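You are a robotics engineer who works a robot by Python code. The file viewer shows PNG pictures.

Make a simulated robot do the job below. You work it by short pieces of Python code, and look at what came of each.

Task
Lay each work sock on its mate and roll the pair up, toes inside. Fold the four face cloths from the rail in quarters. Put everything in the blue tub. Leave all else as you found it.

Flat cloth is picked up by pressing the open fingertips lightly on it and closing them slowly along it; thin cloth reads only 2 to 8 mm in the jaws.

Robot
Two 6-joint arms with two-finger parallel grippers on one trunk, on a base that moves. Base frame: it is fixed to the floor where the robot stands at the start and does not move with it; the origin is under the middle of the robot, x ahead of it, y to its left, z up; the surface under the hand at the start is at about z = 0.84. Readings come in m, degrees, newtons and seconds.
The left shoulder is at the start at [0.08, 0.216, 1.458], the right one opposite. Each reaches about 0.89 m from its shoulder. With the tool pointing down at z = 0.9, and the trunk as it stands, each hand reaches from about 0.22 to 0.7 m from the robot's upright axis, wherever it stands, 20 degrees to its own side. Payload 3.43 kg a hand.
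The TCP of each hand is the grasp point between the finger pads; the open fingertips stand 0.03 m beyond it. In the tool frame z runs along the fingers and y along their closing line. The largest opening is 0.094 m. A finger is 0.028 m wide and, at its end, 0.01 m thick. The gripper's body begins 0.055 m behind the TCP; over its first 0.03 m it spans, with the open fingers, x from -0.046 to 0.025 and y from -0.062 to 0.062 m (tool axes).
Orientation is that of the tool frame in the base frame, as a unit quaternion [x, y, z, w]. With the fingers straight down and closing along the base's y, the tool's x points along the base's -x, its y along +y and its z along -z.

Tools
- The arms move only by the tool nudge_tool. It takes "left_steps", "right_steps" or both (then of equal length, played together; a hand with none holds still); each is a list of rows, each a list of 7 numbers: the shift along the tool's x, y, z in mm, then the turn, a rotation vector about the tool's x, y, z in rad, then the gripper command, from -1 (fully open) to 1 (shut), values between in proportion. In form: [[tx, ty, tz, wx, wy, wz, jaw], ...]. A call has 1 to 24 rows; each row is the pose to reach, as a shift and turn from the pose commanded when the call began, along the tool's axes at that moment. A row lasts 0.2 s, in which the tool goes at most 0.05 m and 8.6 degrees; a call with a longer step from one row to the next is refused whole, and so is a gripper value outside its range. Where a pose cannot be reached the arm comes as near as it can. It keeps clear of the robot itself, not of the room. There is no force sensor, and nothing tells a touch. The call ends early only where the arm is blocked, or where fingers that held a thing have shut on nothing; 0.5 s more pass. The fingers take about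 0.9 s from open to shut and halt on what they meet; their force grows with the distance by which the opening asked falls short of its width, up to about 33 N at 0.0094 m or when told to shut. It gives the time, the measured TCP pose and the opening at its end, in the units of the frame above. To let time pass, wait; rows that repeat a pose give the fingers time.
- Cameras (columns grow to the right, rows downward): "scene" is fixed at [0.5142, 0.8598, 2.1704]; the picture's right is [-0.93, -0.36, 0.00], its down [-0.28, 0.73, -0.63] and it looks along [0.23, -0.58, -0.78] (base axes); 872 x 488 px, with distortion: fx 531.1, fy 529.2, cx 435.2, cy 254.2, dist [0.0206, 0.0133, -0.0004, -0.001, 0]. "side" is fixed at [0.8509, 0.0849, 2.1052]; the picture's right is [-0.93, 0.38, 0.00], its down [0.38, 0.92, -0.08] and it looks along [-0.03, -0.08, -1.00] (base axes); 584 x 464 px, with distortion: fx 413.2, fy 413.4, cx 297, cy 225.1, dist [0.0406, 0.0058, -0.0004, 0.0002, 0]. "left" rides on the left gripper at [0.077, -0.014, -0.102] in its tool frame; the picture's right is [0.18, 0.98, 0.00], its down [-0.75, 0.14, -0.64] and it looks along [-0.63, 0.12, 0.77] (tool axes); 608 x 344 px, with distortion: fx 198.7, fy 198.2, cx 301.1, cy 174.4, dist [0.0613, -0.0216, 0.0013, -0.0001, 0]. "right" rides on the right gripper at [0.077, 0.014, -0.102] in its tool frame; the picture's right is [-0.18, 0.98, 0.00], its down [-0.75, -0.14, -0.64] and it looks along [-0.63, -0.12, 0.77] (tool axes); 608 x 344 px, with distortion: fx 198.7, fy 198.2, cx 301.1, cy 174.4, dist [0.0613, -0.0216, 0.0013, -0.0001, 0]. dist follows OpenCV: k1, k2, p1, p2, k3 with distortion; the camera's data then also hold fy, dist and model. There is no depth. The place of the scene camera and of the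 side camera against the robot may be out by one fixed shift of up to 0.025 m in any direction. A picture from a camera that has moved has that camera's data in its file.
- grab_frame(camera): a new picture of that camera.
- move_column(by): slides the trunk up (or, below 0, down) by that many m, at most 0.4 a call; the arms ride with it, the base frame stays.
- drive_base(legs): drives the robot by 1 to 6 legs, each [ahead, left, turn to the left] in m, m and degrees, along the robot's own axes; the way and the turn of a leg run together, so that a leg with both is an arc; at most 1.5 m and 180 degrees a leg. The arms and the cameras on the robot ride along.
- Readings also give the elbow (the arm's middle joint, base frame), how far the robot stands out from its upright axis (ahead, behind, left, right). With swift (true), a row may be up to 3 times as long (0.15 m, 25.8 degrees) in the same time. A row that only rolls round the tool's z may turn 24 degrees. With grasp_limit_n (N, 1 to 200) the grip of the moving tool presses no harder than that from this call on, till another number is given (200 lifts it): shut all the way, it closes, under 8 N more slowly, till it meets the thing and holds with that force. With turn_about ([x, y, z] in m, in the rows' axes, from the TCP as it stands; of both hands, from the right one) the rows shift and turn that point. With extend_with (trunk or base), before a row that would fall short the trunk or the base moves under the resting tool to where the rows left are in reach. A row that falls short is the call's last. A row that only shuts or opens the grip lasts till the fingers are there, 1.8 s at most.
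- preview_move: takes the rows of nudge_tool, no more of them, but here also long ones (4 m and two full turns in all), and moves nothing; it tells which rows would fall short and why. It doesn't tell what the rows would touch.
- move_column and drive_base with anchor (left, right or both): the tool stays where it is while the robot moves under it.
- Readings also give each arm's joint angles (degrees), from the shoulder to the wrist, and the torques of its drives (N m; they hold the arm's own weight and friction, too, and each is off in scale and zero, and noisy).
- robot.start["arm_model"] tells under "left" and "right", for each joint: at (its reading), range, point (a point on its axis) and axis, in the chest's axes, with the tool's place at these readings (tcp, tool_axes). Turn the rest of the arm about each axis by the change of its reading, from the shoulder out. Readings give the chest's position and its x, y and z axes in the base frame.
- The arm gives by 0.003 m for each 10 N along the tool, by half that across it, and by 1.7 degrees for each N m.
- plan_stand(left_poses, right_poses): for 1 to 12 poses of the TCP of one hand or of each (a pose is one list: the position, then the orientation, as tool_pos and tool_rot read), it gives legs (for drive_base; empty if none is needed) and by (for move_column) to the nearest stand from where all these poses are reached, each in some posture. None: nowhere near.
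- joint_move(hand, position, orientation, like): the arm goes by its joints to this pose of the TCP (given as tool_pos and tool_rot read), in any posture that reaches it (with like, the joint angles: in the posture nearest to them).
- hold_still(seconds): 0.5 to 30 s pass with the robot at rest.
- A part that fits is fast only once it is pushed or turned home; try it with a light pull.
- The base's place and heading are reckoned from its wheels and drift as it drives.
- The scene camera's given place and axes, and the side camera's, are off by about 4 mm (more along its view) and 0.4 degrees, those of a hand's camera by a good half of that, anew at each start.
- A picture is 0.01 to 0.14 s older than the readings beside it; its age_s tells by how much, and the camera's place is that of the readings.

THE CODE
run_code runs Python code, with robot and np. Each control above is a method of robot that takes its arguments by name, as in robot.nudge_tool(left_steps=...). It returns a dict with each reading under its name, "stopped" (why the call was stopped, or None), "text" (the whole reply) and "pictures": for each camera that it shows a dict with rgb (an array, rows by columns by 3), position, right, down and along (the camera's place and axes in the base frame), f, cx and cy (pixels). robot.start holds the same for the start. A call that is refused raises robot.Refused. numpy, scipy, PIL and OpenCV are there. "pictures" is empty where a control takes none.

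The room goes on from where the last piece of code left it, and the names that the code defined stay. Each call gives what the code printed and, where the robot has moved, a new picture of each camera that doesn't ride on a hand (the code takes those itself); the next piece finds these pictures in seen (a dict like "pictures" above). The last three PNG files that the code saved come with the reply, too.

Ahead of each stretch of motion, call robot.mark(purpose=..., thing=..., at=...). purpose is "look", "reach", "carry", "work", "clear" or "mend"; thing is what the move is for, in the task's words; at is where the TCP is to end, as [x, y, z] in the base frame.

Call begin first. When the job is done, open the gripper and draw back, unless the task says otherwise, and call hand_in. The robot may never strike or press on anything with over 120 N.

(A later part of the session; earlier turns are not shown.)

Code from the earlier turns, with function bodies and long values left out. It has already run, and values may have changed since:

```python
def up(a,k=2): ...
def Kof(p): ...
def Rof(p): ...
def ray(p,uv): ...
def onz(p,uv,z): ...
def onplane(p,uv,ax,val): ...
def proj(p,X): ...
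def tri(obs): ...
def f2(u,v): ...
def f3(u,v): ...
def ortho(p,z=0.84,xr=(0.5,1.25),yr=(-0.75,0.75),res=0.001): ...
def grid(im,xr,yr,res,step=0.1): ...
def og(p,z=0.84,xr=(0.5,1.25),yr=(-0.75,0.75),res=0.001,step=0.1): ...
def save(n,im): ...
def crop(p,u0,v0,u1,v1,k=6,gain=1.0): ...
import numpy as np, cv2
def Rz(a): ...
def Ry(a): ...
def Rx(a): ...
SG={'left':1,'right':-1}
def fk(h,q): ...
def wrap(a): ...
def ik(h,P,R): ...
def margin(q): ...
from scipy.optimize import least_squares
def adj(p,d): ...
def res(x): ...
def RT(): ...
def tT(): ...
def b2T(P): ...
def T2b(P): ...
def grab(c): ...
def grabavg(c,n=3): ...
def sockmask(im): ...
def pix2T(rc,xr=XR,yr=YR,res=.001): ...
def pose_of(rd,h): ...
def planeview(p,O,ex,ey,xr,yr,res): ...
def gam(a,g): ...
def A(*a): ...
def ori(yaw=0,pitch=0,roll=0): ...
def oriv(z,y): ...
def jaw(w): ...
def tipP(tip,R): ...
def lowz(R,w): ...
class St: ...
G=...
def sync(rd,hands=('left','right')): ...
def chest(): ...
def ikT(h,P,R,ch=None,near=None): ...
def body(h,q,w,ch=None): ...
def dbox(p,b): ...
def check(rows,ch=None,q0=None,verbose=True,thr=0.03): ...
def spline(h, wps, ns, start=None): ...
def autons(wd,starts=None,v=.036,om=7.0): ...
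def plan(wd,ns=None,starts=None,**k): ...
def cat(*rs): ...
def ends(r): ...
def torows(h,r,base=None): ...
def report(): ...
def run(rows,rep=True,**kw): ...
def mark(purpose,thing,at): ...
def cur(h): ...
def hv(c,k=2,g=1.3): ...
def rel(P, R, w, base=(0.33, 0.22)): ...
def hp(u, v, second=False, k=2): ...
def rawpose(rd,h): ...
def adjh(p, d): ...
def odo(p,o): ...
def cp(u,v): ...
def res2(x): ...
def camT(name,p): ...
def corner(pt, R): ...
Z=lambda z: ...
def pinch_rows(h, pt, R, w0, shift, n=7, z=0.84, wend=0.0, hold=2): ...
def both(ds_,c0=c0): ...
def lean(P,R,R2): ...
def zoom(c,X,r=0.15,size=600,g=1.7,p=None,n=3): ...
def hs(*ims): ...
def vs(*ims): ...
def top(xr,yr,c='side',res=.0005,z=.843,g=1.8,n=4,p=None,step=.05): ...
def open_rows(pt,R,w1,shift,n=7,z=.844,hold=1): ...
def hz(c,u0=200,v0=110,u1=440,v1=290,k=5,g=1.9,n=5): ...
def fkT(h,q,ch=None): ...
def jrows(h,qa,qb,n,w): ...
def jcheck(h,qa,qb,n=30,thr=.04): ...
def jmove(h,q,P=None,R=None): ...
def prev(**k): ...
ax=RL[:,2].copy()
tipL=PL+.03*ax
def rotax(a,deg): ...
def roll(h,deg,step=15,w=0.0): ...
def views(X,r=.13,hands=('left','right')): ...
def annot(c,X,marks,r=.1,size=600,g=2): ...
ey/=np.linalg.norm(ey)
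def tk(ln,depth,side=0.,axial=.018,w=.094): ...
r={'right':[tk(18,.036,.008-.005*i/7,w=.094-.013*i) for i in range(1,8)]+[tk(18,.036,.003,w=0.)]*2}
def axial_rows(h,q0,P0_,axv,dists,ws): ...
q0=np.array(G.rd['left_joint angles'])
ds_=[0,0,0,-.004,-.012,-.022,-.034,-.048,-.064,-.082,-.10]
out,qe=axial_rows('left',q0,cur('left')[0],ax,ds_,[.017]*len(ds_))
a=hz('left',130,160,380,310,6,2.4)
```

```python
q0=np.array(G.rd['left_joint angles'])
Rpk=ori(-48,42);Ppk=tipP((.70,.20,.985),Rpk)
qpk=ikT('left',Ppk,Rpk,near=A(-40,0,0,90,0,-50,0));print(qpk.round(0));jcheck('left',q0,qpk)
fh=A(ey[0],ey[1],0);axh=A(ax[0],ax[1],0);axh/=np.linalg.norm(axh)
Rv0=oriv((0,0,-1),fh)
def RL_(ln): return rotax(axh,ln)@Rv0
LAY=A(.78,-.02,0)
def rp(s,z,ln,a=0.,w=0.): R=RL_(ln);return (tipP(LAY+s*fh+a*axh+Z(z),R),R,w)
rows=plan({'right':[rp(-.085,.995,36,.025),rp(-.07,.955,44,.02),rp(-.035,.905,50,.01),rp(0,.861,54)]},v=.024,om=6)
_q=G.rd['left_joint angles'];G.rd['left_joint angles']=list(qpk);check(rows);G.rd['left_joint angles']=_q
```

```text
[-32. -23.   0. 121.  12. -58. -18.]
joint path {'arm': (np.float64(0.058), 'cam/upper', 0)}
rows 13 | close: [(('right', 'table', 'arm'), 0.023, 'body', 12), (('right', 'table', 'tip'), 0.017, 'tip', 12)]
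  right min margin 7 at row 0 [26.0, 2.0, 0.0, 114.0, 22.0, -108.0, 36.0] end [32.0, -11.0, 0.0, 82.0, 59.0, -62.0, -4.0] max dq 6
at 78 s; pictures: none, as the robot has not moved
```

```python
mark('clear','rolled black pair',Ppk)
jmove('left',qpk,Ppk,Rpk)
mark('work','roll the black pair onto its cuffs',rows['right'][-1][0])
run(rows)
def views2(X,r=.13,lc=(150,90,460,344)):
    save('z.png',vs(hs(zoom('side',X,r,600,2,n=2),zoom('scene',X,r,600,2,n=2)),hs(*[up(gam(grabavg(h,2)['rgb'][::-1,::-1][lc[1]:lc[3],lc[0]:lc[2]].copy(),2),2) for h in SG])))
views2(LAY+A(-.04,0,.87))
```

```text
left tip [0.7002 0.2008 0.9846] err mm [0. 0. 0.] deg 0.0 open 0.0173 q [-32.1, -22.9, 0.0, 120.9, 12.6, -57.7, -18.7] tq [0.85, 2.95, 0.57, 7.11, 0.24, 0.43, 0.06]
right tip [ 0.8216 -0.0899  1.0309] err mm [-0.5  0.5  0. ] deg 0.1 open 0.0165 q [22.2, 8.3, 0.0, 108.0, 18.9, -109.6, 39.2] tq [0.06, 13.88, 0.81, 7.61, 0.58, 0.09, 0.06]
t 82.5 chest [0.334 0.217 1.5  ] stopped None
left tip [0.7007 0.2003 0.9848] err mm [ 0.5 -0.4  0.2] deg 0.2 open 0.0173 q [-32.1, -22.8, 0.0, 120.9, 12.5, -57.7, -18.7] tq [0.52, 3.09, 0.74, 7.36, 0.09, 0.54, 0.05]
right tip [ 0.7288 -0.0871  0.9823] err mm [-46.7 -63.7 127.2] deg 15.6 open 0.0163 q [41.3, -14.5, 0.0, 116.0, 37.5, -91.6, 16.6] tq [-0.63, 4.79, 0.82, 7.55, 1.01, 0.15, 0.07]
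t 84.1 chest [0.335 0.216 1.5  ] stopped None
at 85 s; pictures: scene, side, z.png
```

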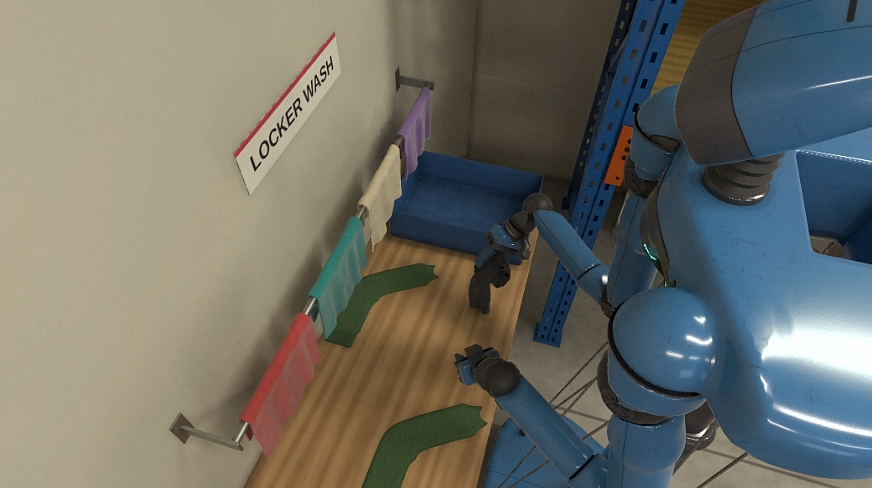

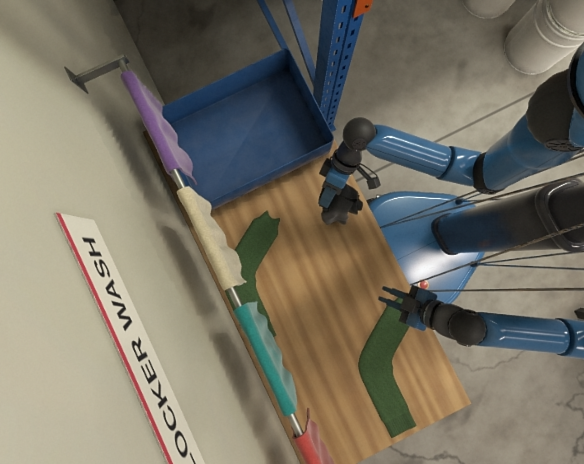

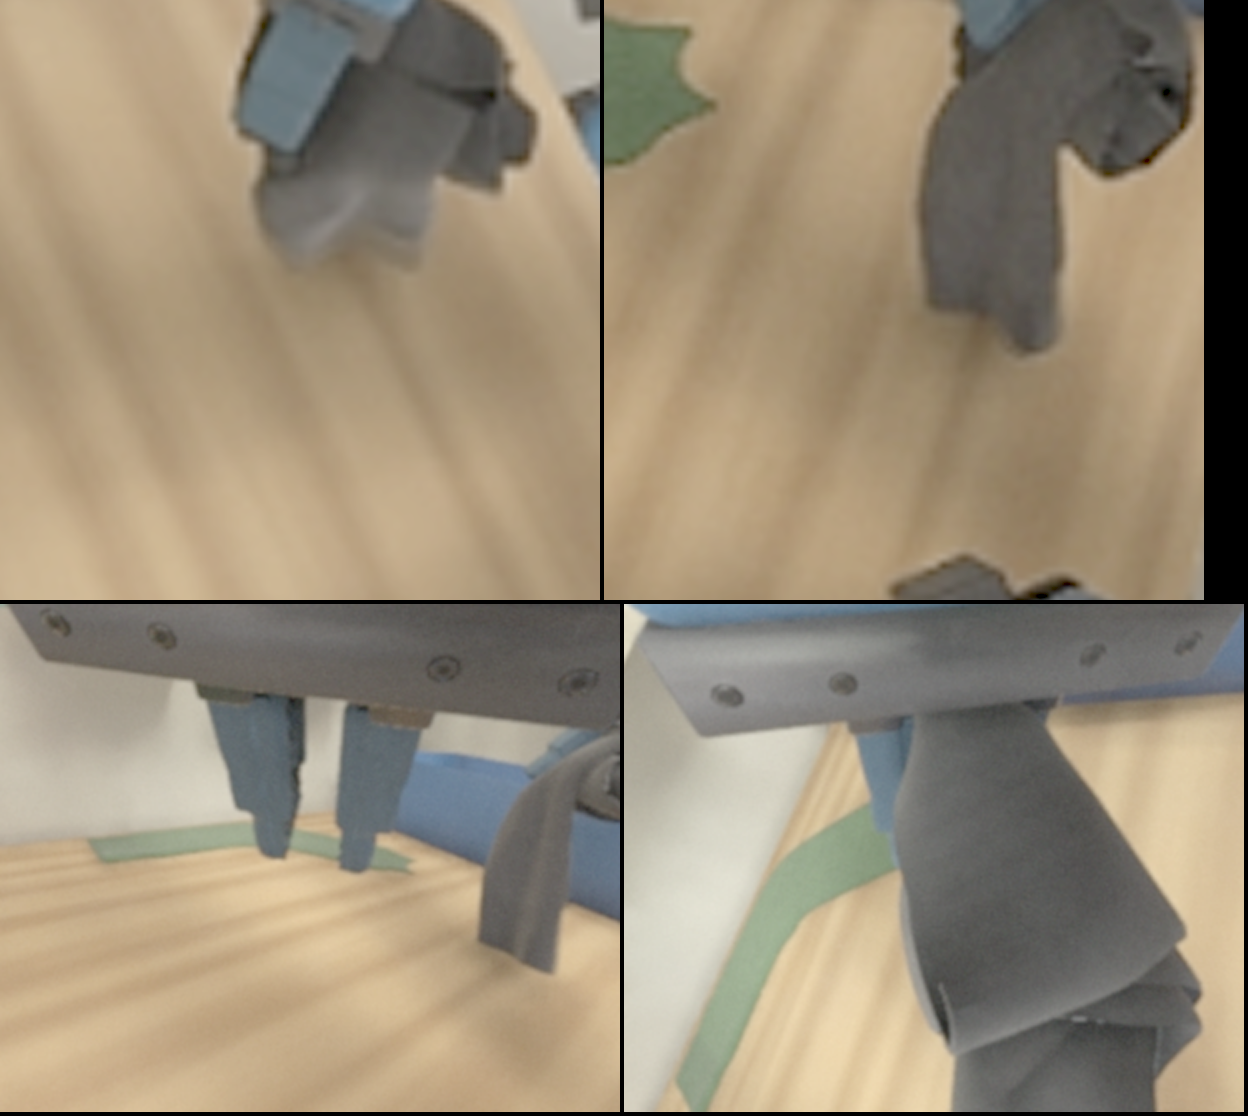

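```python
print(G.log[-1]);print([k for k in G.rd])
```

```text
t: 84.1
left_tool_pos: [0.6655, 0.2623, 1.0071]
left_tool_rot: [0.35, 0.865, -0.135, 0.333]
left_opening: 0.0173
left_joint angles: [-32.1, -22.8, 0.0, 120.9, 12.5, -57.7, -18.7]
left_joint torques: [0.52, 3.09, 0.74, 7.36, 0.09, 0.54, 0.05]
left_elbow: [0.285, 0.509, 1.151]
right_tool_pos: [0.7148, -0.0485, 1.0058]
right_tool_rot: [0.395, 0.858, 0.299, 0.137]
right_opening: 0.0163
right_joint angles: [41.3, -14.5, 0.0, 116.0, 37.5, -91.6, 16.6]
right_joint torques: [-0.63, 4.79, 0.82, 7.55, 1.01, 0.15, 0.07]
right_elbow: [0.364, 0.062, 1.14]
right hand out of reach, approached as far as the arm can: row 6 (row 6: the arm would meet the robot's body; short by 0.006 m and 1.0 degrees)
right joints allow a turn about the tool's z of: [150.0, -180.0]
trunk travel left (down, up): [-0.831, 0.009]
robot x, y, heading: [0.3152, 0.2372, 4.0]
stands out: [0.42, 0.39, 0.35, 0.45]
chest position: [0.314, 0.2378, 1.4997]
chest axes: [[0.9976, 0.0689, -0.0004], [-0.0689, 0.9976, 0.0001], [0.0004, -0.0001, 1.0]]
['stopped', 'text', 't', 'left_tool_pos', 'left_tool_rot', 'left_opening', 'left_joint angles', 'left_joint torques', 'left_elbow', 'right_tool_pos', 'right_tool_rot', 'right_opening', 'right_joint angles', 'right_joint torques', 'right_elbow', 'right hand out of reach, approached as far as the arm can', "right joints allow a turn about the tool's z of", 'trunk travel left (down, up)', 'robot x, y, heading', 'stands out', 'chest position', 'chest axes', 'pictures']
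at 85 s; pictures: none, as the robot has not moved
```

```python
def short(rd): return [f'{k}: {v}' for k,v in rd.items() if ('out of reach' in k or 'fall short' in k or 'blocked' in k)]
def pv(rows,**kw):
    n=len(next(iter(rows.values())));idx=sorted(set(np.linspace(0,n-1,min(n,24)).round().astype(int)))
    r=robot.preview_move(**{h+'_steps':torows(h,[x[i] for i in idx]) for h,x in rows.items()},**kw);s=short(r)
    if s: print('PREVIEW',r['text'])
    return not s
def run(rows,rep=True,**kw):
    n=len(next(iter(rows.values())));k=int(np.ceil(n/24));sz=int(np.ceil(n/k))
    for i in range(0,n,sz):
        part={h:r[i:i+sz] for h,r in rows.items()}
        rd=robot.nudge_tool(**{h+'_steps':torows(h,r) for h,r in part.items()},**kw);G.rd=rd;G.log.append(rd['text'])
        for h,r in part.items(): G.cmd[h]=(r[-1][0].copy(),r[-1][1].copy());G.w[h]=r[-1][2]
        if rd['stopped'] or short(rd):
            print('ENDED EARLY',rd['stopped'],short(rd));sync(rd,list(part));report();return False
    if rep: report()
    return True
def go(rows,purpose,thing,hand=None,**kw):
    check(rows,thr=.015)
    if not pv(rows): return False
    mark(purpose,thing,rows[hand or next(iter(rows))][-1][0]);return run(rows,**kw)
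sync(G.rd,['right'])
fh=A(1,0,0);axh=A(0,-1,0);Rv0=oriv((0,0,-1),fh);LAY=A(.80,0.0,0)
rows=plan({'right':[rp(-.095,.992,42,.022),rp(-.075,.952,46,.018),rp(-.037,.903,51,.01),rp(0,.861,54)]},v=.024,om=7)
if go(rows,'work','roll the black pair onto its cuffs'): views2(LAY+A(-.04,0.03,.87),lc=(290,90,600,344))
```

```text
rows 14 | close: []
  right min margin 18 at row 5 [9.0, -36.0, 0.0, 129.0, 8.0, -52.0, 78.0] end [-0.0, -20.0, 0.0, 89.0, 1.0, -15.0, 89.0] max dq 16
PREVIEW right hand would fall short: row 1, 2, 3, 4, 5, 6, 7, 8, 9, 10, 11, 12, 13, 14 (row 1: the arm would meet the robot's body; short by 0.023 m and 6.0 degrees; another posture of the arm reaches the last pose; with extend_with the robot looks for a place from which the rows are in reach)
at 85 s; pictures: scene, side
```

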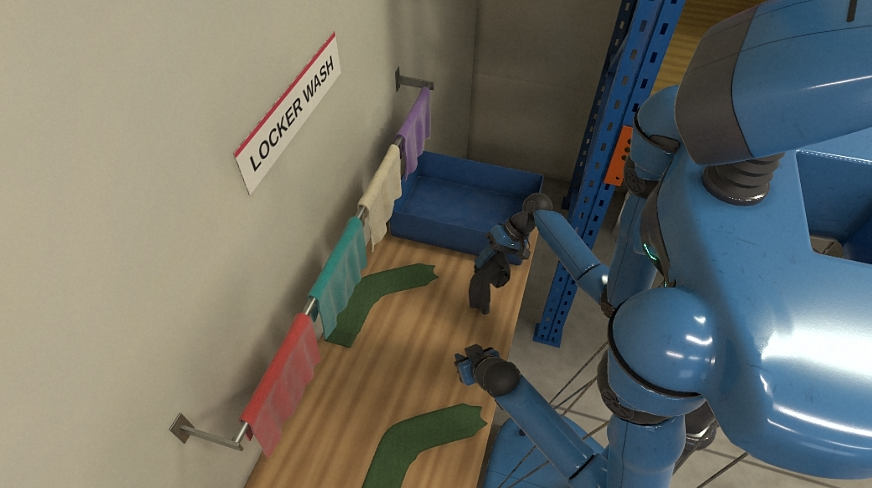

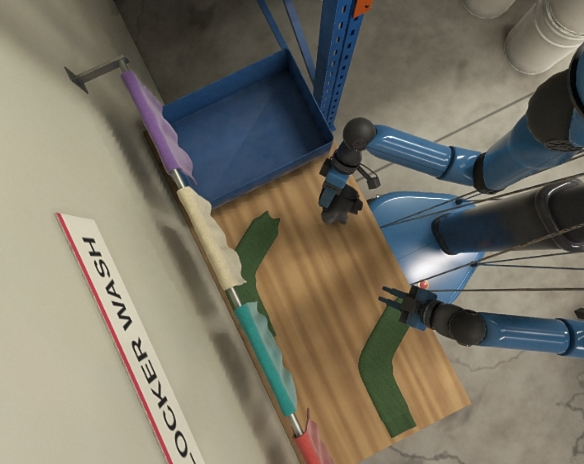

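```python
LAY=A(.84,0.01,0)
Rm=Rz(17)@RL_(36)
rows=plan({'right':[(tipP((.757,-.025,.992),Rm),Rm,0.),rp(-.095,.975,42,.012),rp(-.075,.945,46,.012),rp(-.037,.901,51,.007),rp(0,.861,54)]},v=.024,om=7)
if go(rows,'work','roll the black pair onto its cuffs'): views2(LAY+A(-.04,0.03,.87),lc=(250,90,560,344))
```

```text
rows 15 | close: []
  right min margin 22 at row 4 [12.0, -24.0, 0.0, 125.0, 15.0, -65.0, 65.0] end [-2.0, -14.0, 0.0, 85.0, -6.0, -17.0, 97.0] max dq 13
PREVIEW right hand would fall short: row 1, 2, 3, 4, 5, 6, 7, 8, 9, 10, 11, 12, 13, 14, 15 (row 1: the arm would meet the robot's body; short by 0.024 m and 5.0 degrees; another posture of the arm reaches the last pose; with extend_with the robot looks for a place from which the rows are in reach)
at 85 s; pictures: scene, side
```

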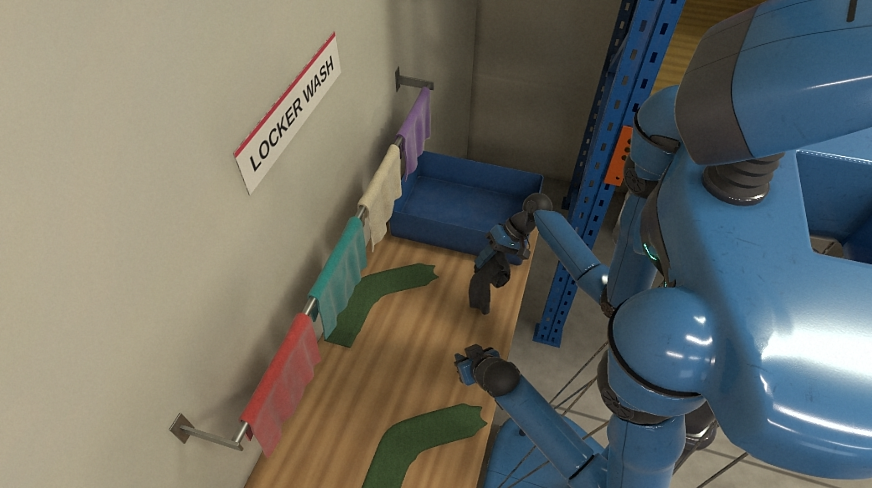

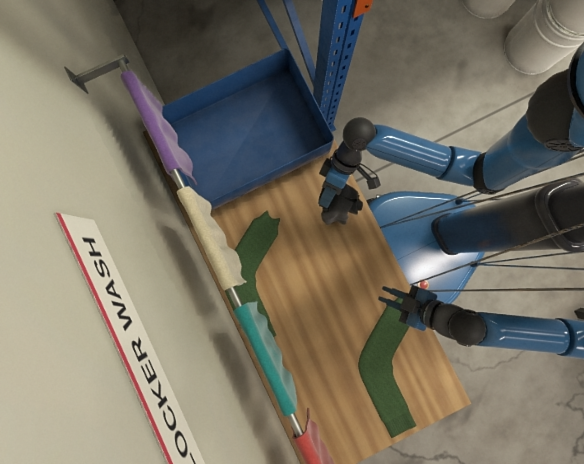

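```python
q0=np.array(G.rd['right_joint angles'])
def probe(q1,q2,q4=None):
    qa=q0.copy();qa[1]=-2;qa[3]=108;qb=qa.copy();qb[0]=q1;qb[6]+=q0[0]-q1;qc=qb.copy();qc[1]=q2;qc[3]=q4 or 100-q2*.8
    rr=jrows('right',q0,qa,3,0)+jrows('right',qa,qb,4,0)+jrows('right',qb,qc,8,0)
    r=robot.preview_move(right_steps=torows('right',rr));s=short(r)
    return s[0][29:110] if s else 'ok'
for q1,q2 in[(41,-2),(30,-18),(20,-26),(10,-34),(0,-34),(-10,-34)]:print(q1,q2,probe(q1,q2))
for P,R,w in rows['right'][:6]:
    q=ikT('right',P,R);print(q.round(0),fk('right',q)['E'].round(3))
```

```text
41 -2 ok
30 -18 ok
20 -26 row 15 (row 15: the arm would meet the robot's body; short by 0.004 m and 0.0 deg
10 -34 ok
0 -34 ok
-10 -34 ok
[ 35. -17.   0. 119.  34. -86.  26.] [ 0.024 -0.177 -0.358]
[ 29. -18.   0. 121.  30. -81.  35.] [ 0.011 -0.178 -0.356]
[ 23. -20.   0. 123.  26. -77.  45.] [-0.002 -0.182 -0.353]
[ 17. -21.   0. 124.  20. -73.  55.] [-0.013 -0.187 -0.351]
[ 12. -24.   0. 125.  15. -65.  65.] [-0.034 -0.192 -0.345]
[  6. -28.   0. 125.   9. -58.  76.] [-0.054 -0.202 -0.338]
at 85 s; pictures: scene, side
```

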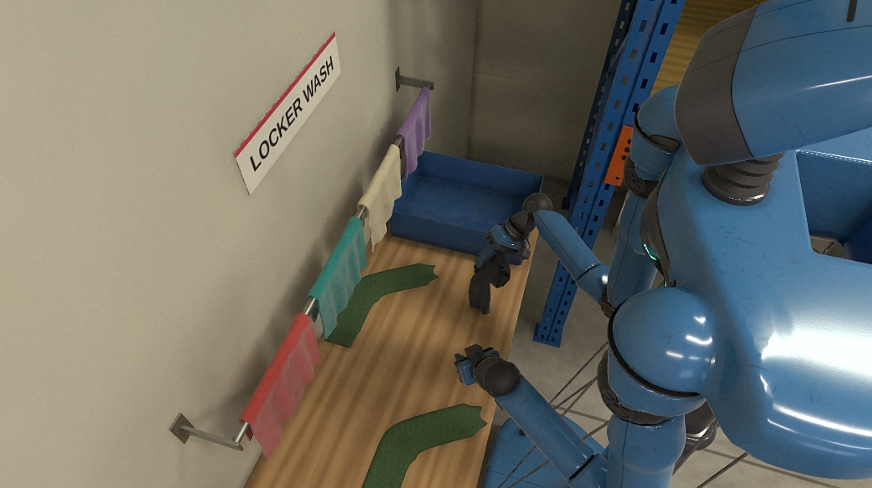

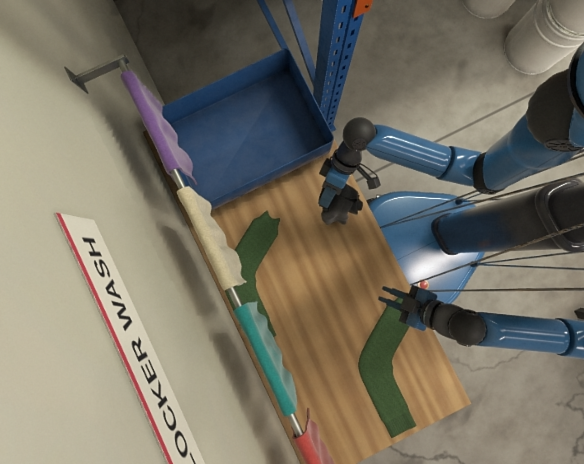

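```python
Rm=Rz(20)@RL_(35)
rows=plan({'right':[(tipP((.772,-.03,.99),Rm),Rm,0.),rp(-.092,.972,42,.012),rp(-.073,.943,46,.012),rp(-.037,.901,51,.007),rp(0,.861,54)]},v=.024,om=7)
if go(rows,'work','roll the black pair onto its cuffs'): views2(LAY+A(-.04,0.03,.87),lc=(250,90,560,344))
```

```text
rows 16 | close: []
  right min margin 24 at row 6 [5.0, -27.0, 0.0, 123.0, 8.0, -57.0, 78.0] end [-2.0, -14.0, 0.0, 85.0, -6.0, -17.0, 97.0] max dq 11
left tip [0.7002 0.2001 0.9847] err mm [ 0.  -0.7  0.1] deg 0.2 open 0.0173 q [-32.2, -22.8, 0.0, 120.8, 12.5, -57.7, -18.7] tq [0.67, 2.94, 0.7, 6.64, 0.15, 0.49, 0.15]
right tip [0.8397 0.0109 0.8628] err mm [-0.4  0.8  1.7] deg 0.3 open 0.0158 q [-2.6, -14.1, 0.0, 84.9, -6.2, -16.8, 97.1] tq [0.02, 5.7, 0.87, 8.19, 0.18, 1.21, 0.05]
t 89.2 chest [0.334 0.217 1.5  ] stopped None
at 89 s; pictures: scene, side, z.png
```

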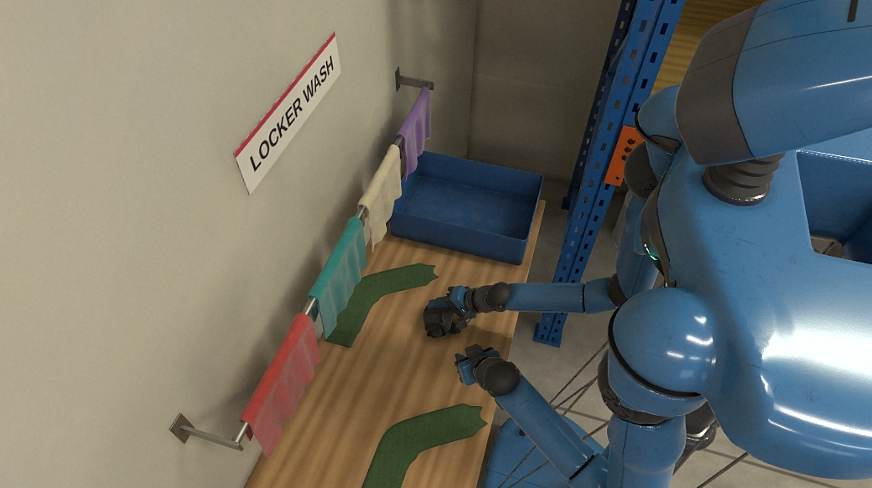

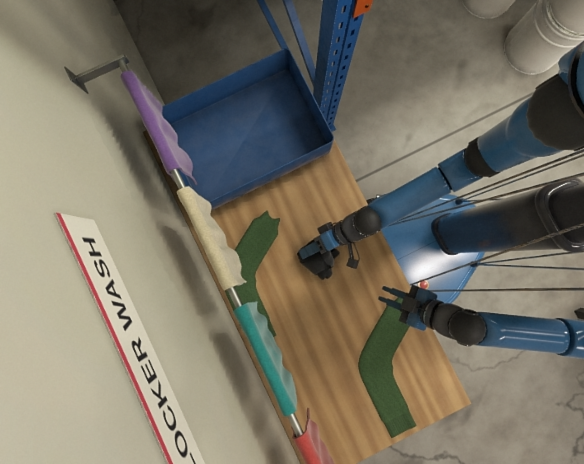

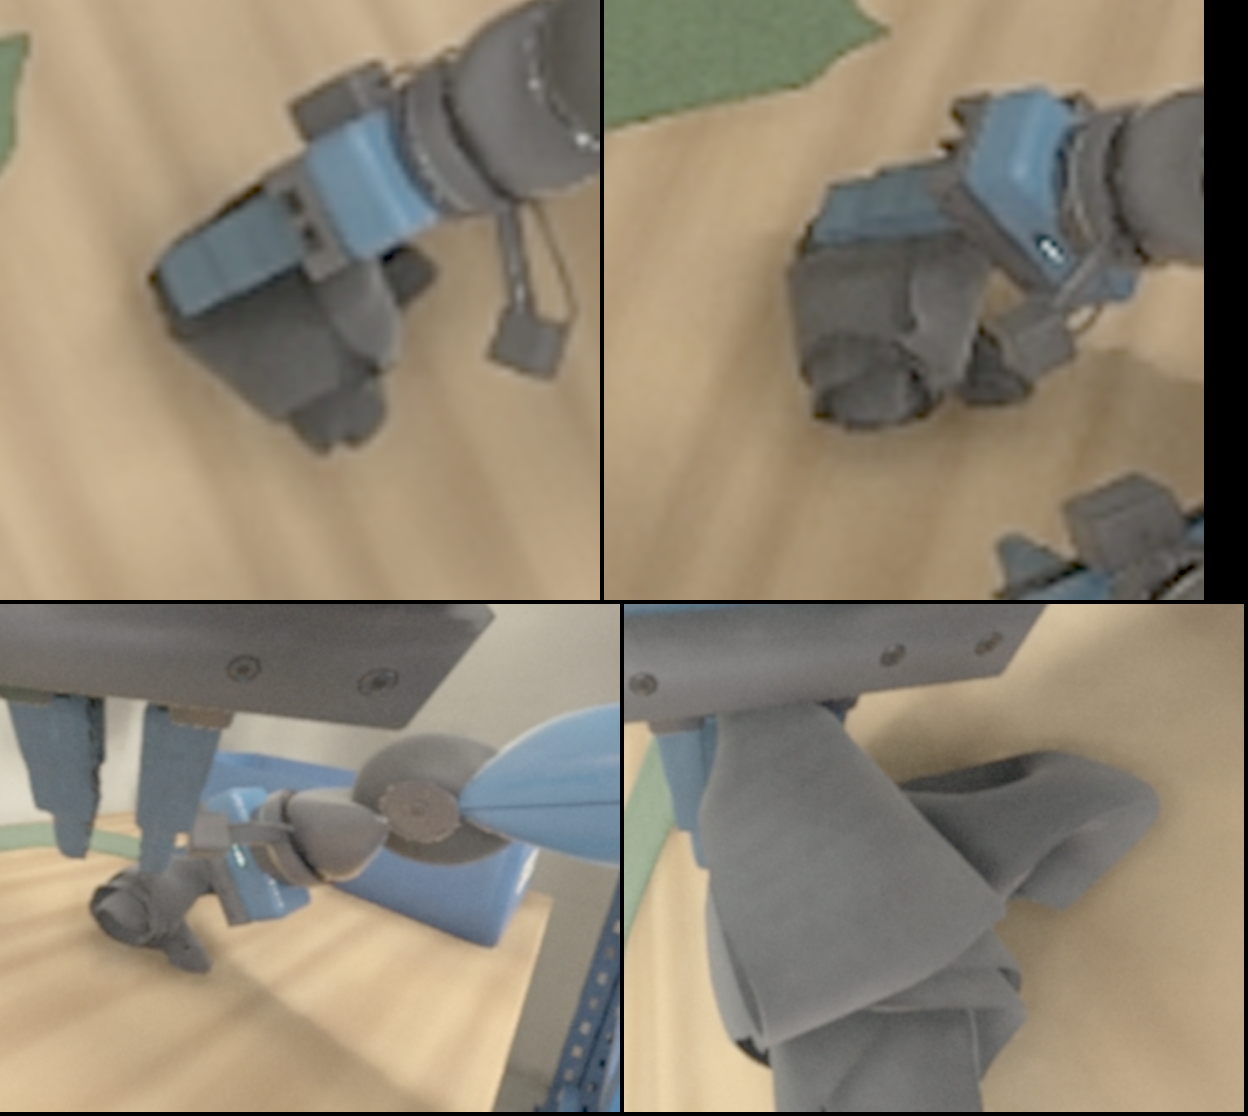

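```python
P,R,_=cur('right');y_,z_,x_=R[:,1],R[:,2],R[:,0]
r1={'right':[(P+y_*s+Z(.002),R,w) for s,w in[(.001,.028),(.006,.04),(.012,.052),(.018,.062),(.022,.066)]]}
Pe=r1['right'][-1][0]
r2=plan({'right':[(Pe-.012*z_-.02*x_,R,.066),(Pe-.025*z_-.04*x_+Z(.012),R,.07),(tipP((.80,-.015,.955),RL_(30)),RL_(30),.085)]},[2,2,4],starts=ends(r1))
rows=cat(r1,r2)
if go(rows,'clear','rolled black pair'): views2(LAY+A(-.04,0.03,.87),.1,lc=(200,130,510,344))
```

```text
rows 13 | close: [(('right', 'table', 'tip'), 0.008, 'tip', 1)]
  right min margin 33 at row 12 [3.0, -14.0, 0.0, 114.0, 2.0, -70.0, 86.0] end [3.0, -14.0, 0.0, 114.0, 2.0, -70.0, 86.0] max dq 11
left tip [0.7004 0.2001 0.9846] err mm [ 0.3 -0.6  0. ] deg 0.2 open 0.0173 q [-32.2, -22.8, 0.0, 120.8, 12.5, -57.7, -18.7] tq [0.49, 2.99, 0.78, 7.05, 0.18, 0.53, 0.15]
right tip [ 0.7991 -0.0151  0.9562] err mm [-0.9 -0.2  1.2] deg 0.3 open 0.0849 q [3.4, -13.9, 0.0, 114.2, 2.1, -70.3, 86.0] tq [-0.83, 6.2, 0.47, 8.62, 0.11, 0.59, 0.16]
t 92.5 chest [0.335 0.217 1.5  ] stopped None
at 92 s; pictures: scene, side, z.png
```

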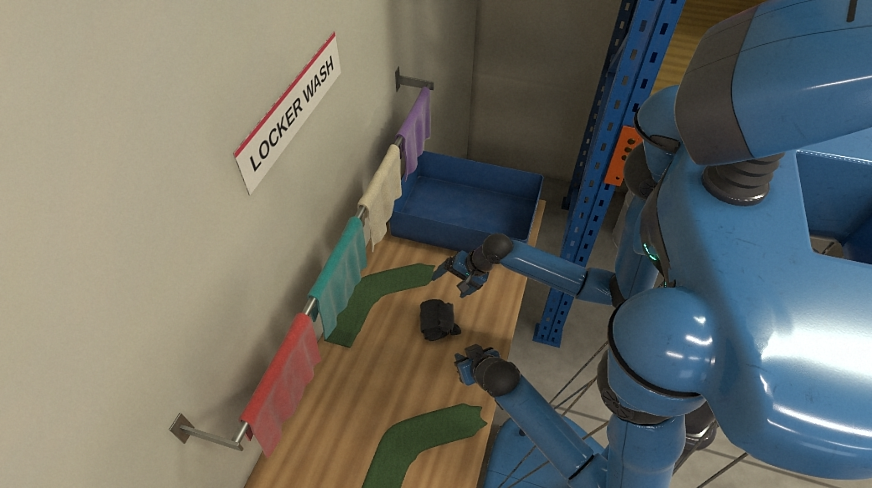

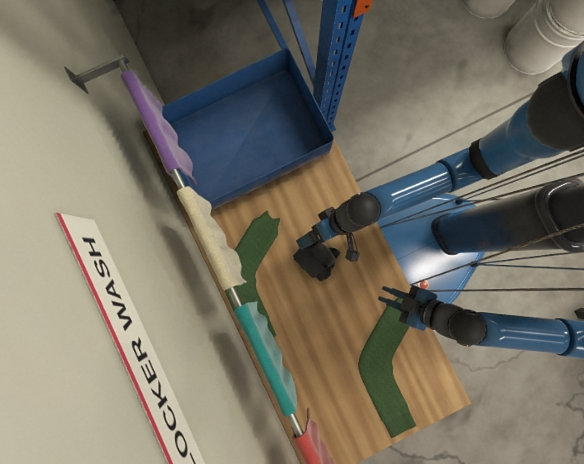

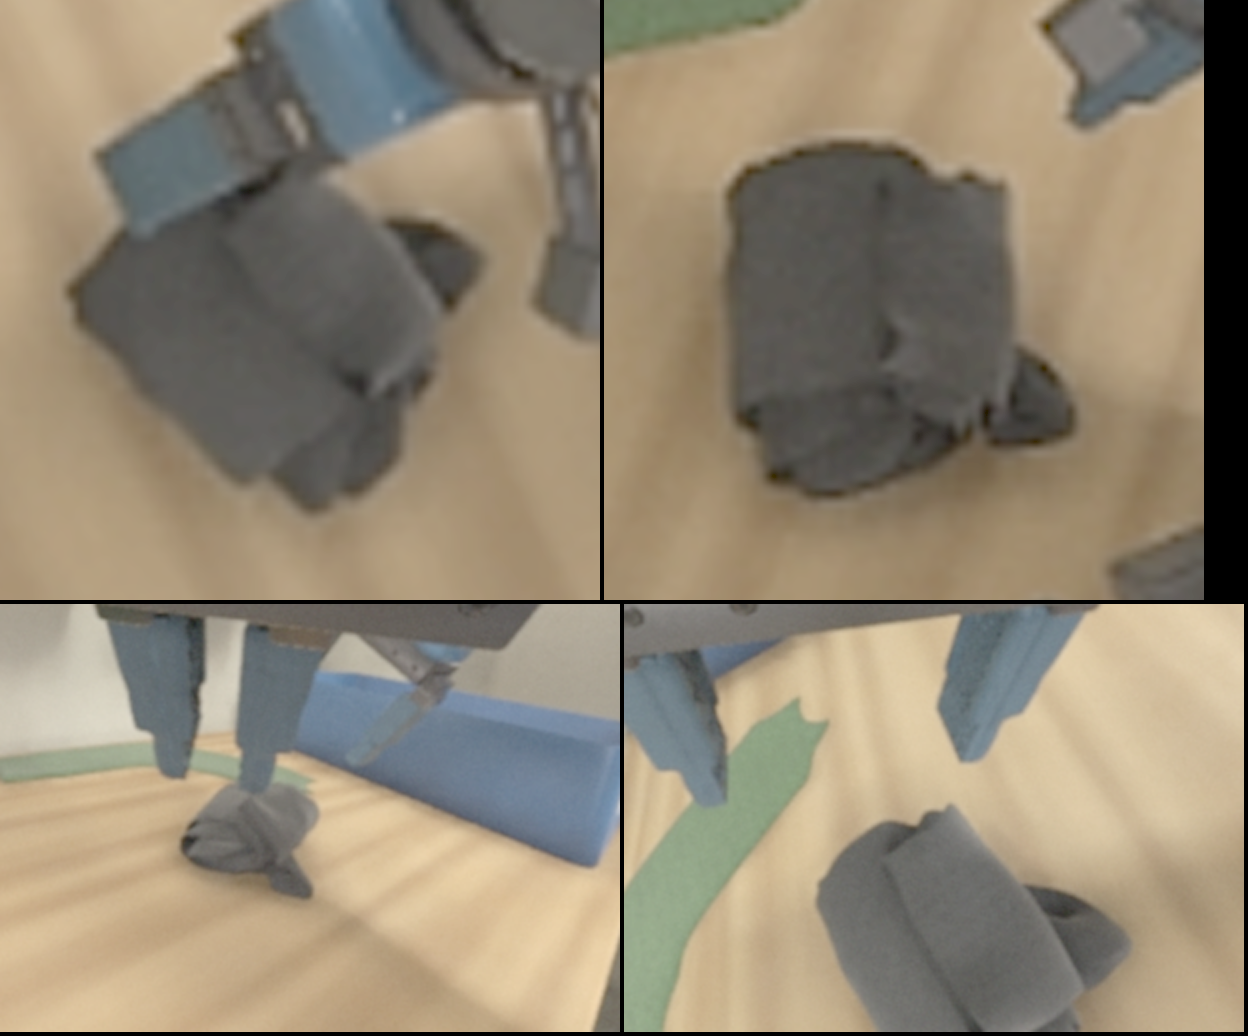

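```python
xr2=(.70,.90);yr2=(-.05,.15)
save('z.png',vs(hs(top(xr2,yr2,'side',.0004,.865,2.3,step=.02),top(xr2,yr2,'scene',.0004,.865,2.3,step=.02),top(xr2,yr2,'right',.0004,.865,2.3,step=.02)),hz('left',270,200,390,300,7,2.4)))
```

```text
at 92 s; pictures: z.png
```

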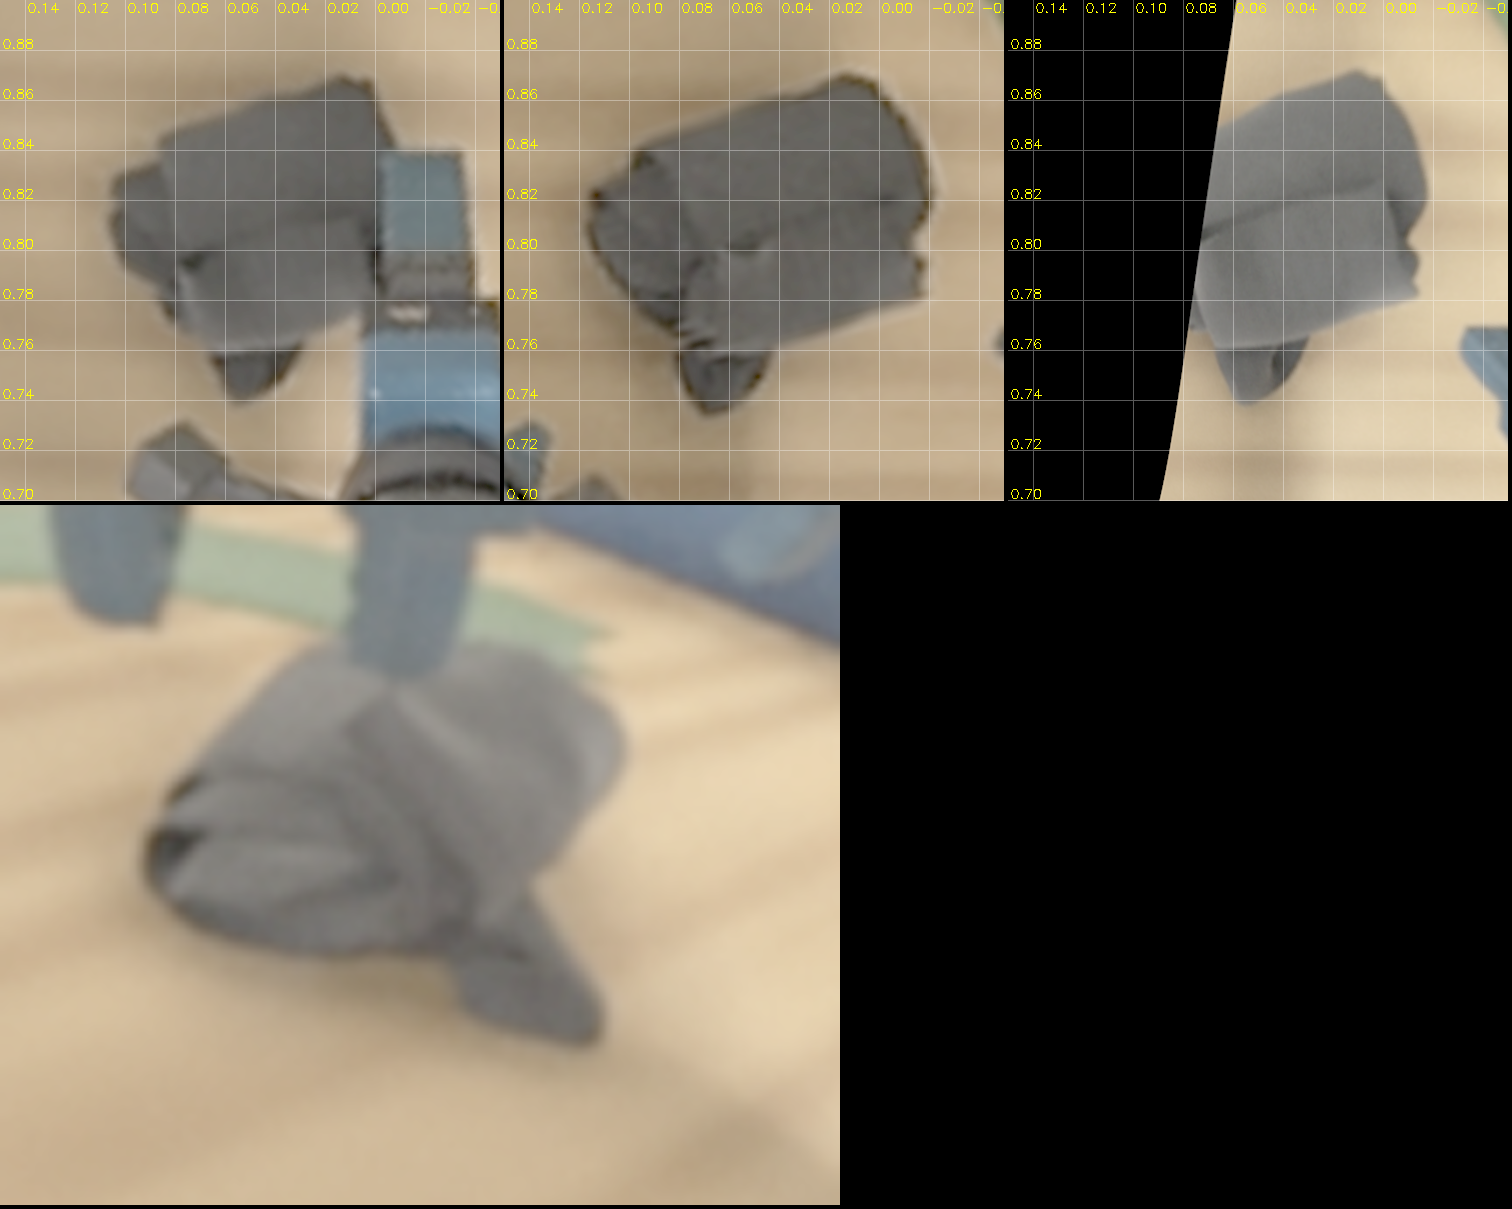

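```python
def RLz(ln,az): 
    f=Rz(az)@A(1,0,0);return rotax(Rz(az)@A(0,-1,0),ln)@oriv((0,0,-1),f)
c=A(.8105,.050,0);Rq=RLz(0,17)
r1=plan({'right':[(tipP(c+A(-.003,-.008,.925),RLz(5,15)),RLz(5,15),.094),(tipP(c+Z(.885),Rq),Rq,.094),(tipP(c+Z(.8465),Rq),Rq,.094)]},[4,3,3])
P=r1['right'][-1][0]
if go(r1,'reach','rolled black pair'):
    save('h.png',hs(hz('right',150,130,470,344,3,2.2,2),hz('left',270,160,400,300,5,2.2,2)))
```

```text
rows 10 | close: [(('right', 'table', 'tip'), 0.006, 'tip', 9)]
  right min margin 20 at row 3 [-6.0, 3.0, 0.0, 97.0, 1.0, -95.0, 81.0] end [-7.0, 8.0, 0.0, 77.0, 0.0, -85.0, 80.0] max dq 7
left tip [0.7004 0.2    0.9847] err mm [ 0.2 -0.7  0.1] deg 0.2 open 0.0173 q [-32.2, -22.8, 0.0, 120.8, 12.5, -57.7, -18.7] tq [0.44, 2.5, 0.43, 7.08, 0.17, 0.6, 0.06]
right tip [0.8101 0.0503 0.8471] err mm [-0.5  0.3  0.6] deg 0.5 open 0.0916 q [-7.3, 7.7, 0.0, 77.6, 0.0, -85.0, 79.7] tq [-0.29, 13.37, 1.0, 8.11, 0.04, 0.0, 0.05]
t 94.8 chest [0.335 0.217 1.5  ] stopped None
at 95 s; pictures: scene, side, h.png
```

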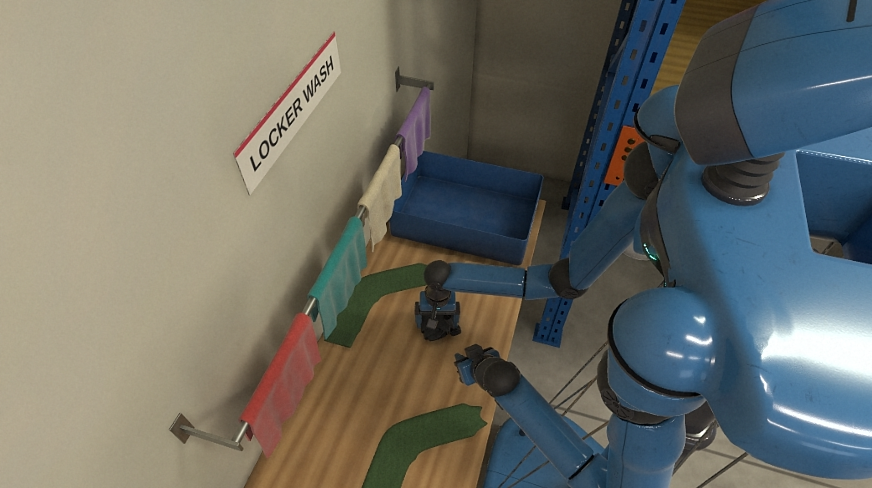

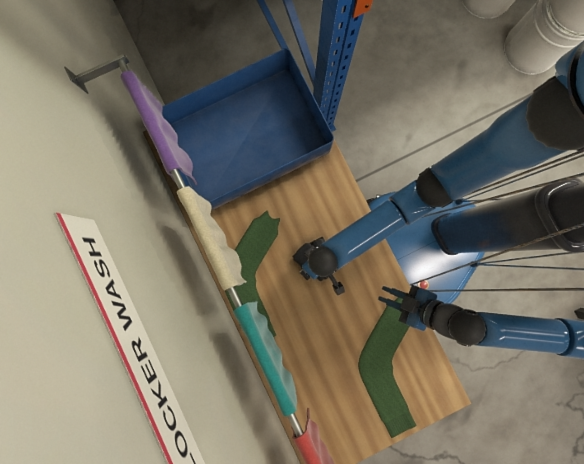

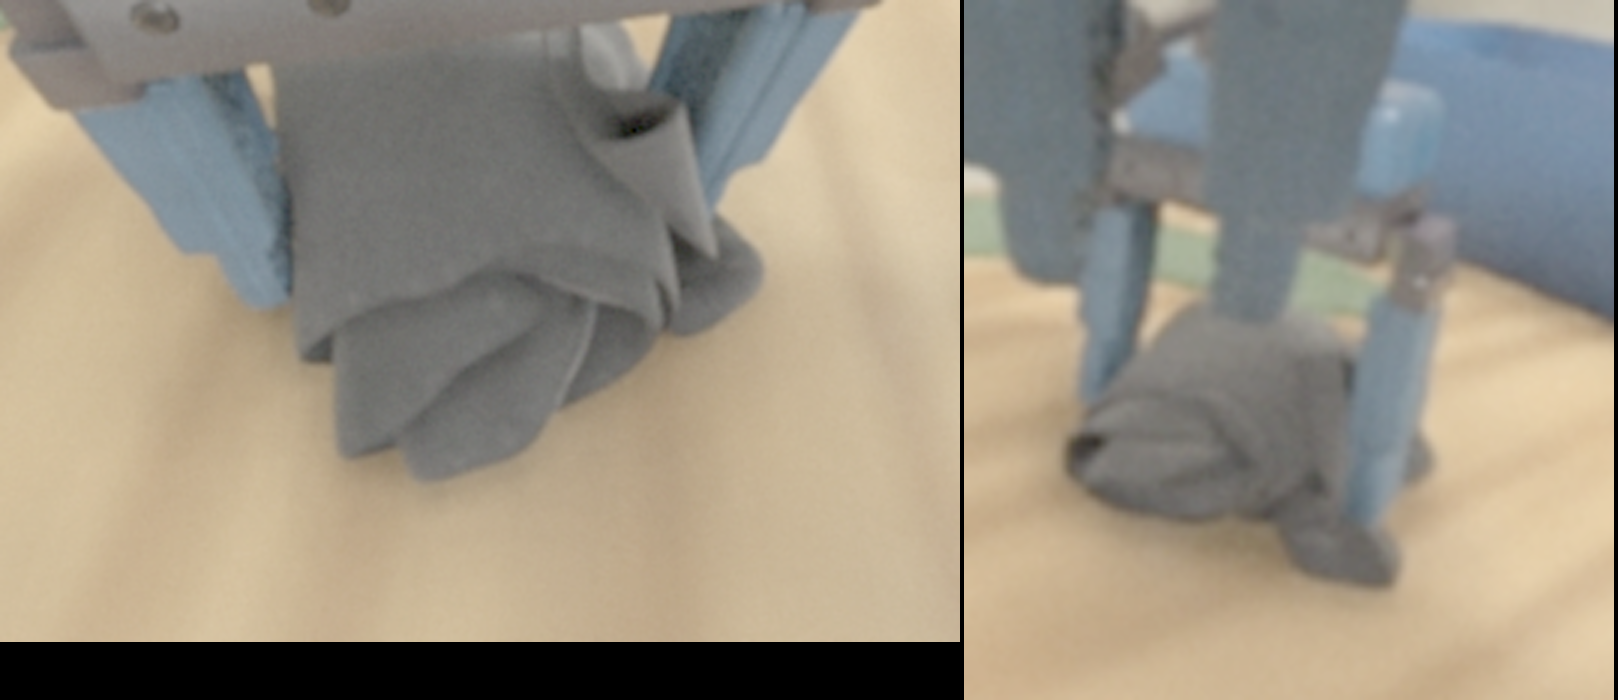

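```python
r1={'right':[(P+Z(.002),Rq,w) for w in(.08,.066,.052,.04,.028,.016,0,0)]}
mark('reach','rolled black pair',P);run(r1,grasp_limit_n=10)
save('h.png',hs(hz('right',150,100,470,344,3,2.2,2),hz('left',270,160,400,300,5,2.2,2)))
```

```text
left tip [0.7002 0.2001 0.9847] err mm [ 0.  -0.7  0.1] deg 0.2 open 0.0173 q [-32.2, -22.8, 0.0, 120.8, 12.5, -57.7, -18.7] tq [0.5, 3.25, 0.8, 6.96, 0.14, 0.57, 0.11]
right tip [0.8099 0.0505 0.85  ] err mm [-0.8  0.5  1.5] deg 0.4 open 0.0273 q [-7.4, 7.5, 0.0, 78.3, 0.0, -85.4, 79.9] tq [-0.63, 14.0, 0.52, 7.19, 0.23, -0.15, 0.02]
t 101.2 chest [0.334 0.217 1.5  ] stopped None
at 102 s; pictures: scene, side, h.png
```

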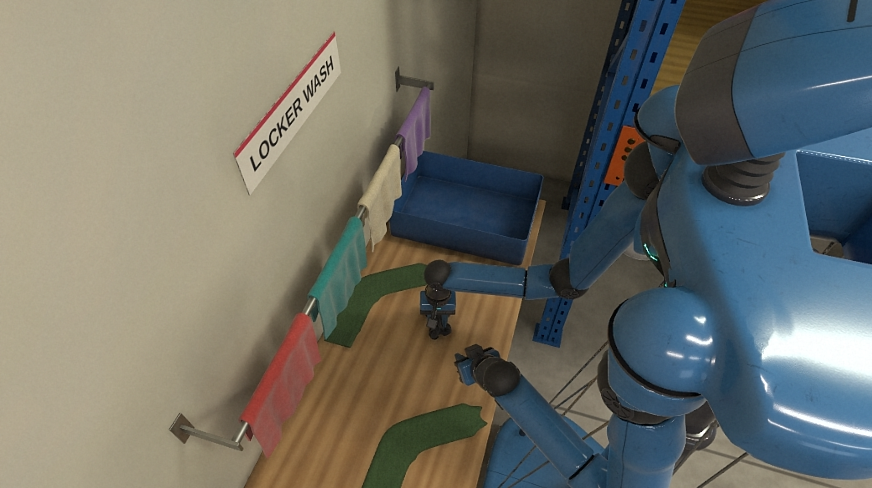

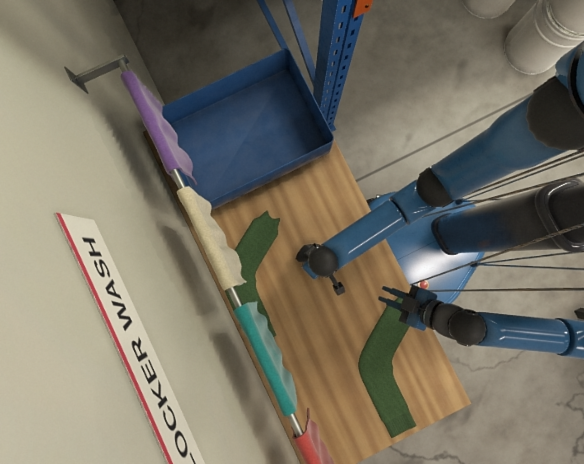

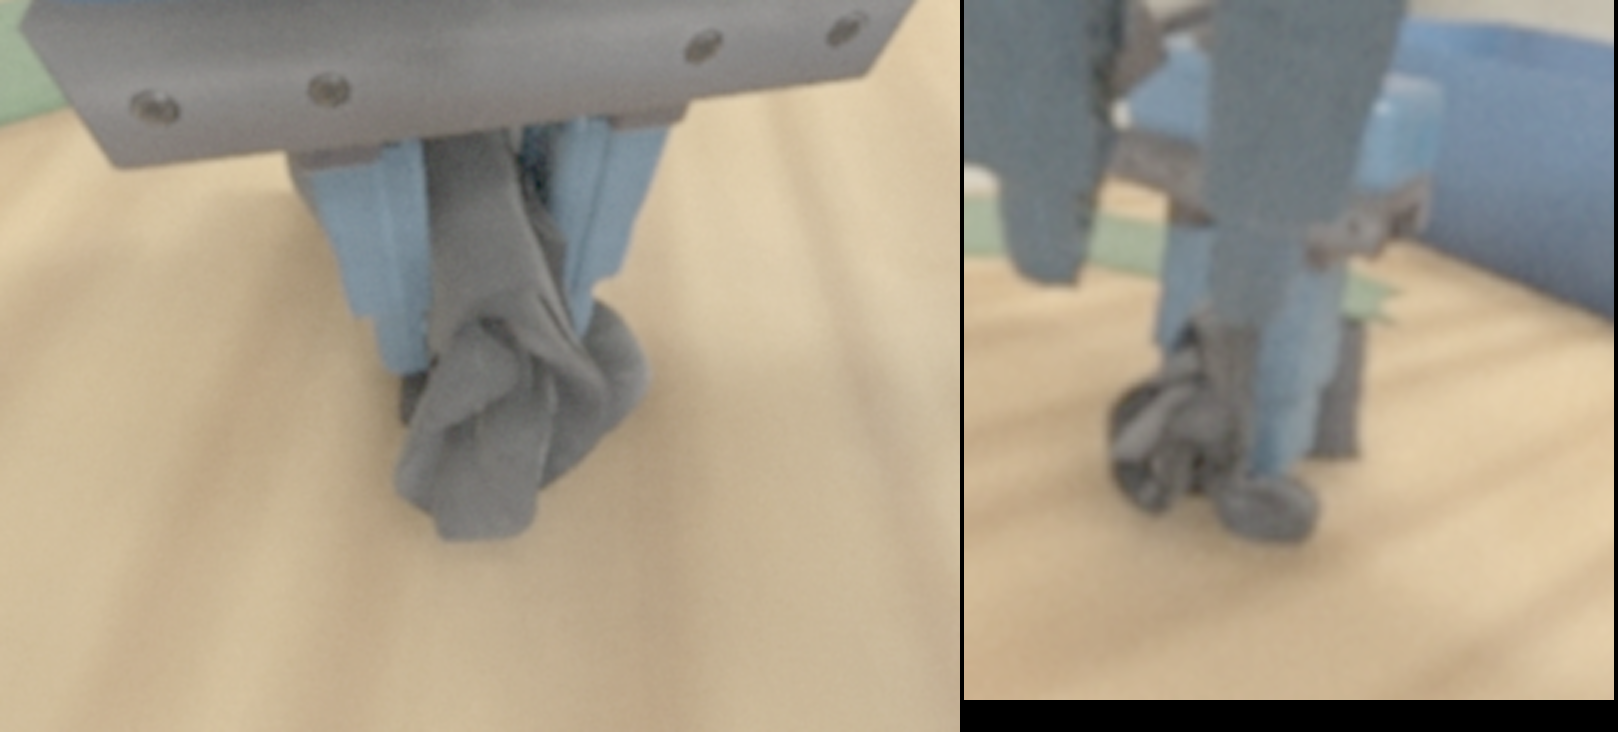

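```python
AZ=-12
Ra=RLz(40,AZ);fa=Rz(AZ)@A(1,0,0)
END=A(1.0,-.455,0)
wr=[(tipP((.815,.04,.93),RLz(8,14)),RLz(8,14),0.),(tipP((.84,-.12,1.065),RLz(30,4)),RLz(30,4),0.),(tipP(END-.075*fa+Z(1.075),Ra),Ra,0.)]
Pl,Rl0,_=cur('left');Rl=ori(0,38)
wl=[(Pl+A(0,.01,.02),Rl0,.03),(tipP((.77,.24,1.05),ori(-20,40)),ori(-20,40),.066),(tipP((.87,.23,1.08),Rl),Rl,.066)]
rows=plan({'right':wr,'left':wl},[3,None,None],v=.034)
if go(rows,'carry','rolled black pair into the blue tub','right'):
    views2(END-.075*fa+Z(1.05),.13,lc=(150,90,460,344))
```

```text
rows 20 | close: []
  right min margin 18 at row 6 [8.0, -0.0, 0.0, 117.0, 5.0, -97.0, 75.0] end [48.0, 33.0, 0.0, 70.0, 24.0, -71.0, 53.0] max dq 9
  left min margin 19 at row 6 [-32.0, -20.0, 0.0, 128.0, -0.0, -67.0, 0.0] end [-33.0, 6.0, 0.0, 113.0, -20.0, -86.0, 29.0] max dq 6
left tip [0.8698 0.2296 1.0804] err mm [-0.1 -0.4  0.5] deg 0.2 open 0.0658 q [-32.9, 6.1, 0.0, 113.1, -19.7, -86.3, 28.5] tq [1.24, 11.35, 0.54, 6.63, -0.36, 0.51, 0.13]
right tip [ 0.9275 -0.439   1.0759] err mm [0.7 0.1 0.8] deg 0.6 open 0.0253 q [48.1, 33.6, 0.0, 69.6, 24.4, -70.9, 52.0] tq [-0.78, 23.23, 0.85, 9.23, 0.7, 0.92, 0.24]
t 111.0 chest [0.334 0.217 1.5  ] stopped None
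at 113 s; pictures: scene, side, z.png
```

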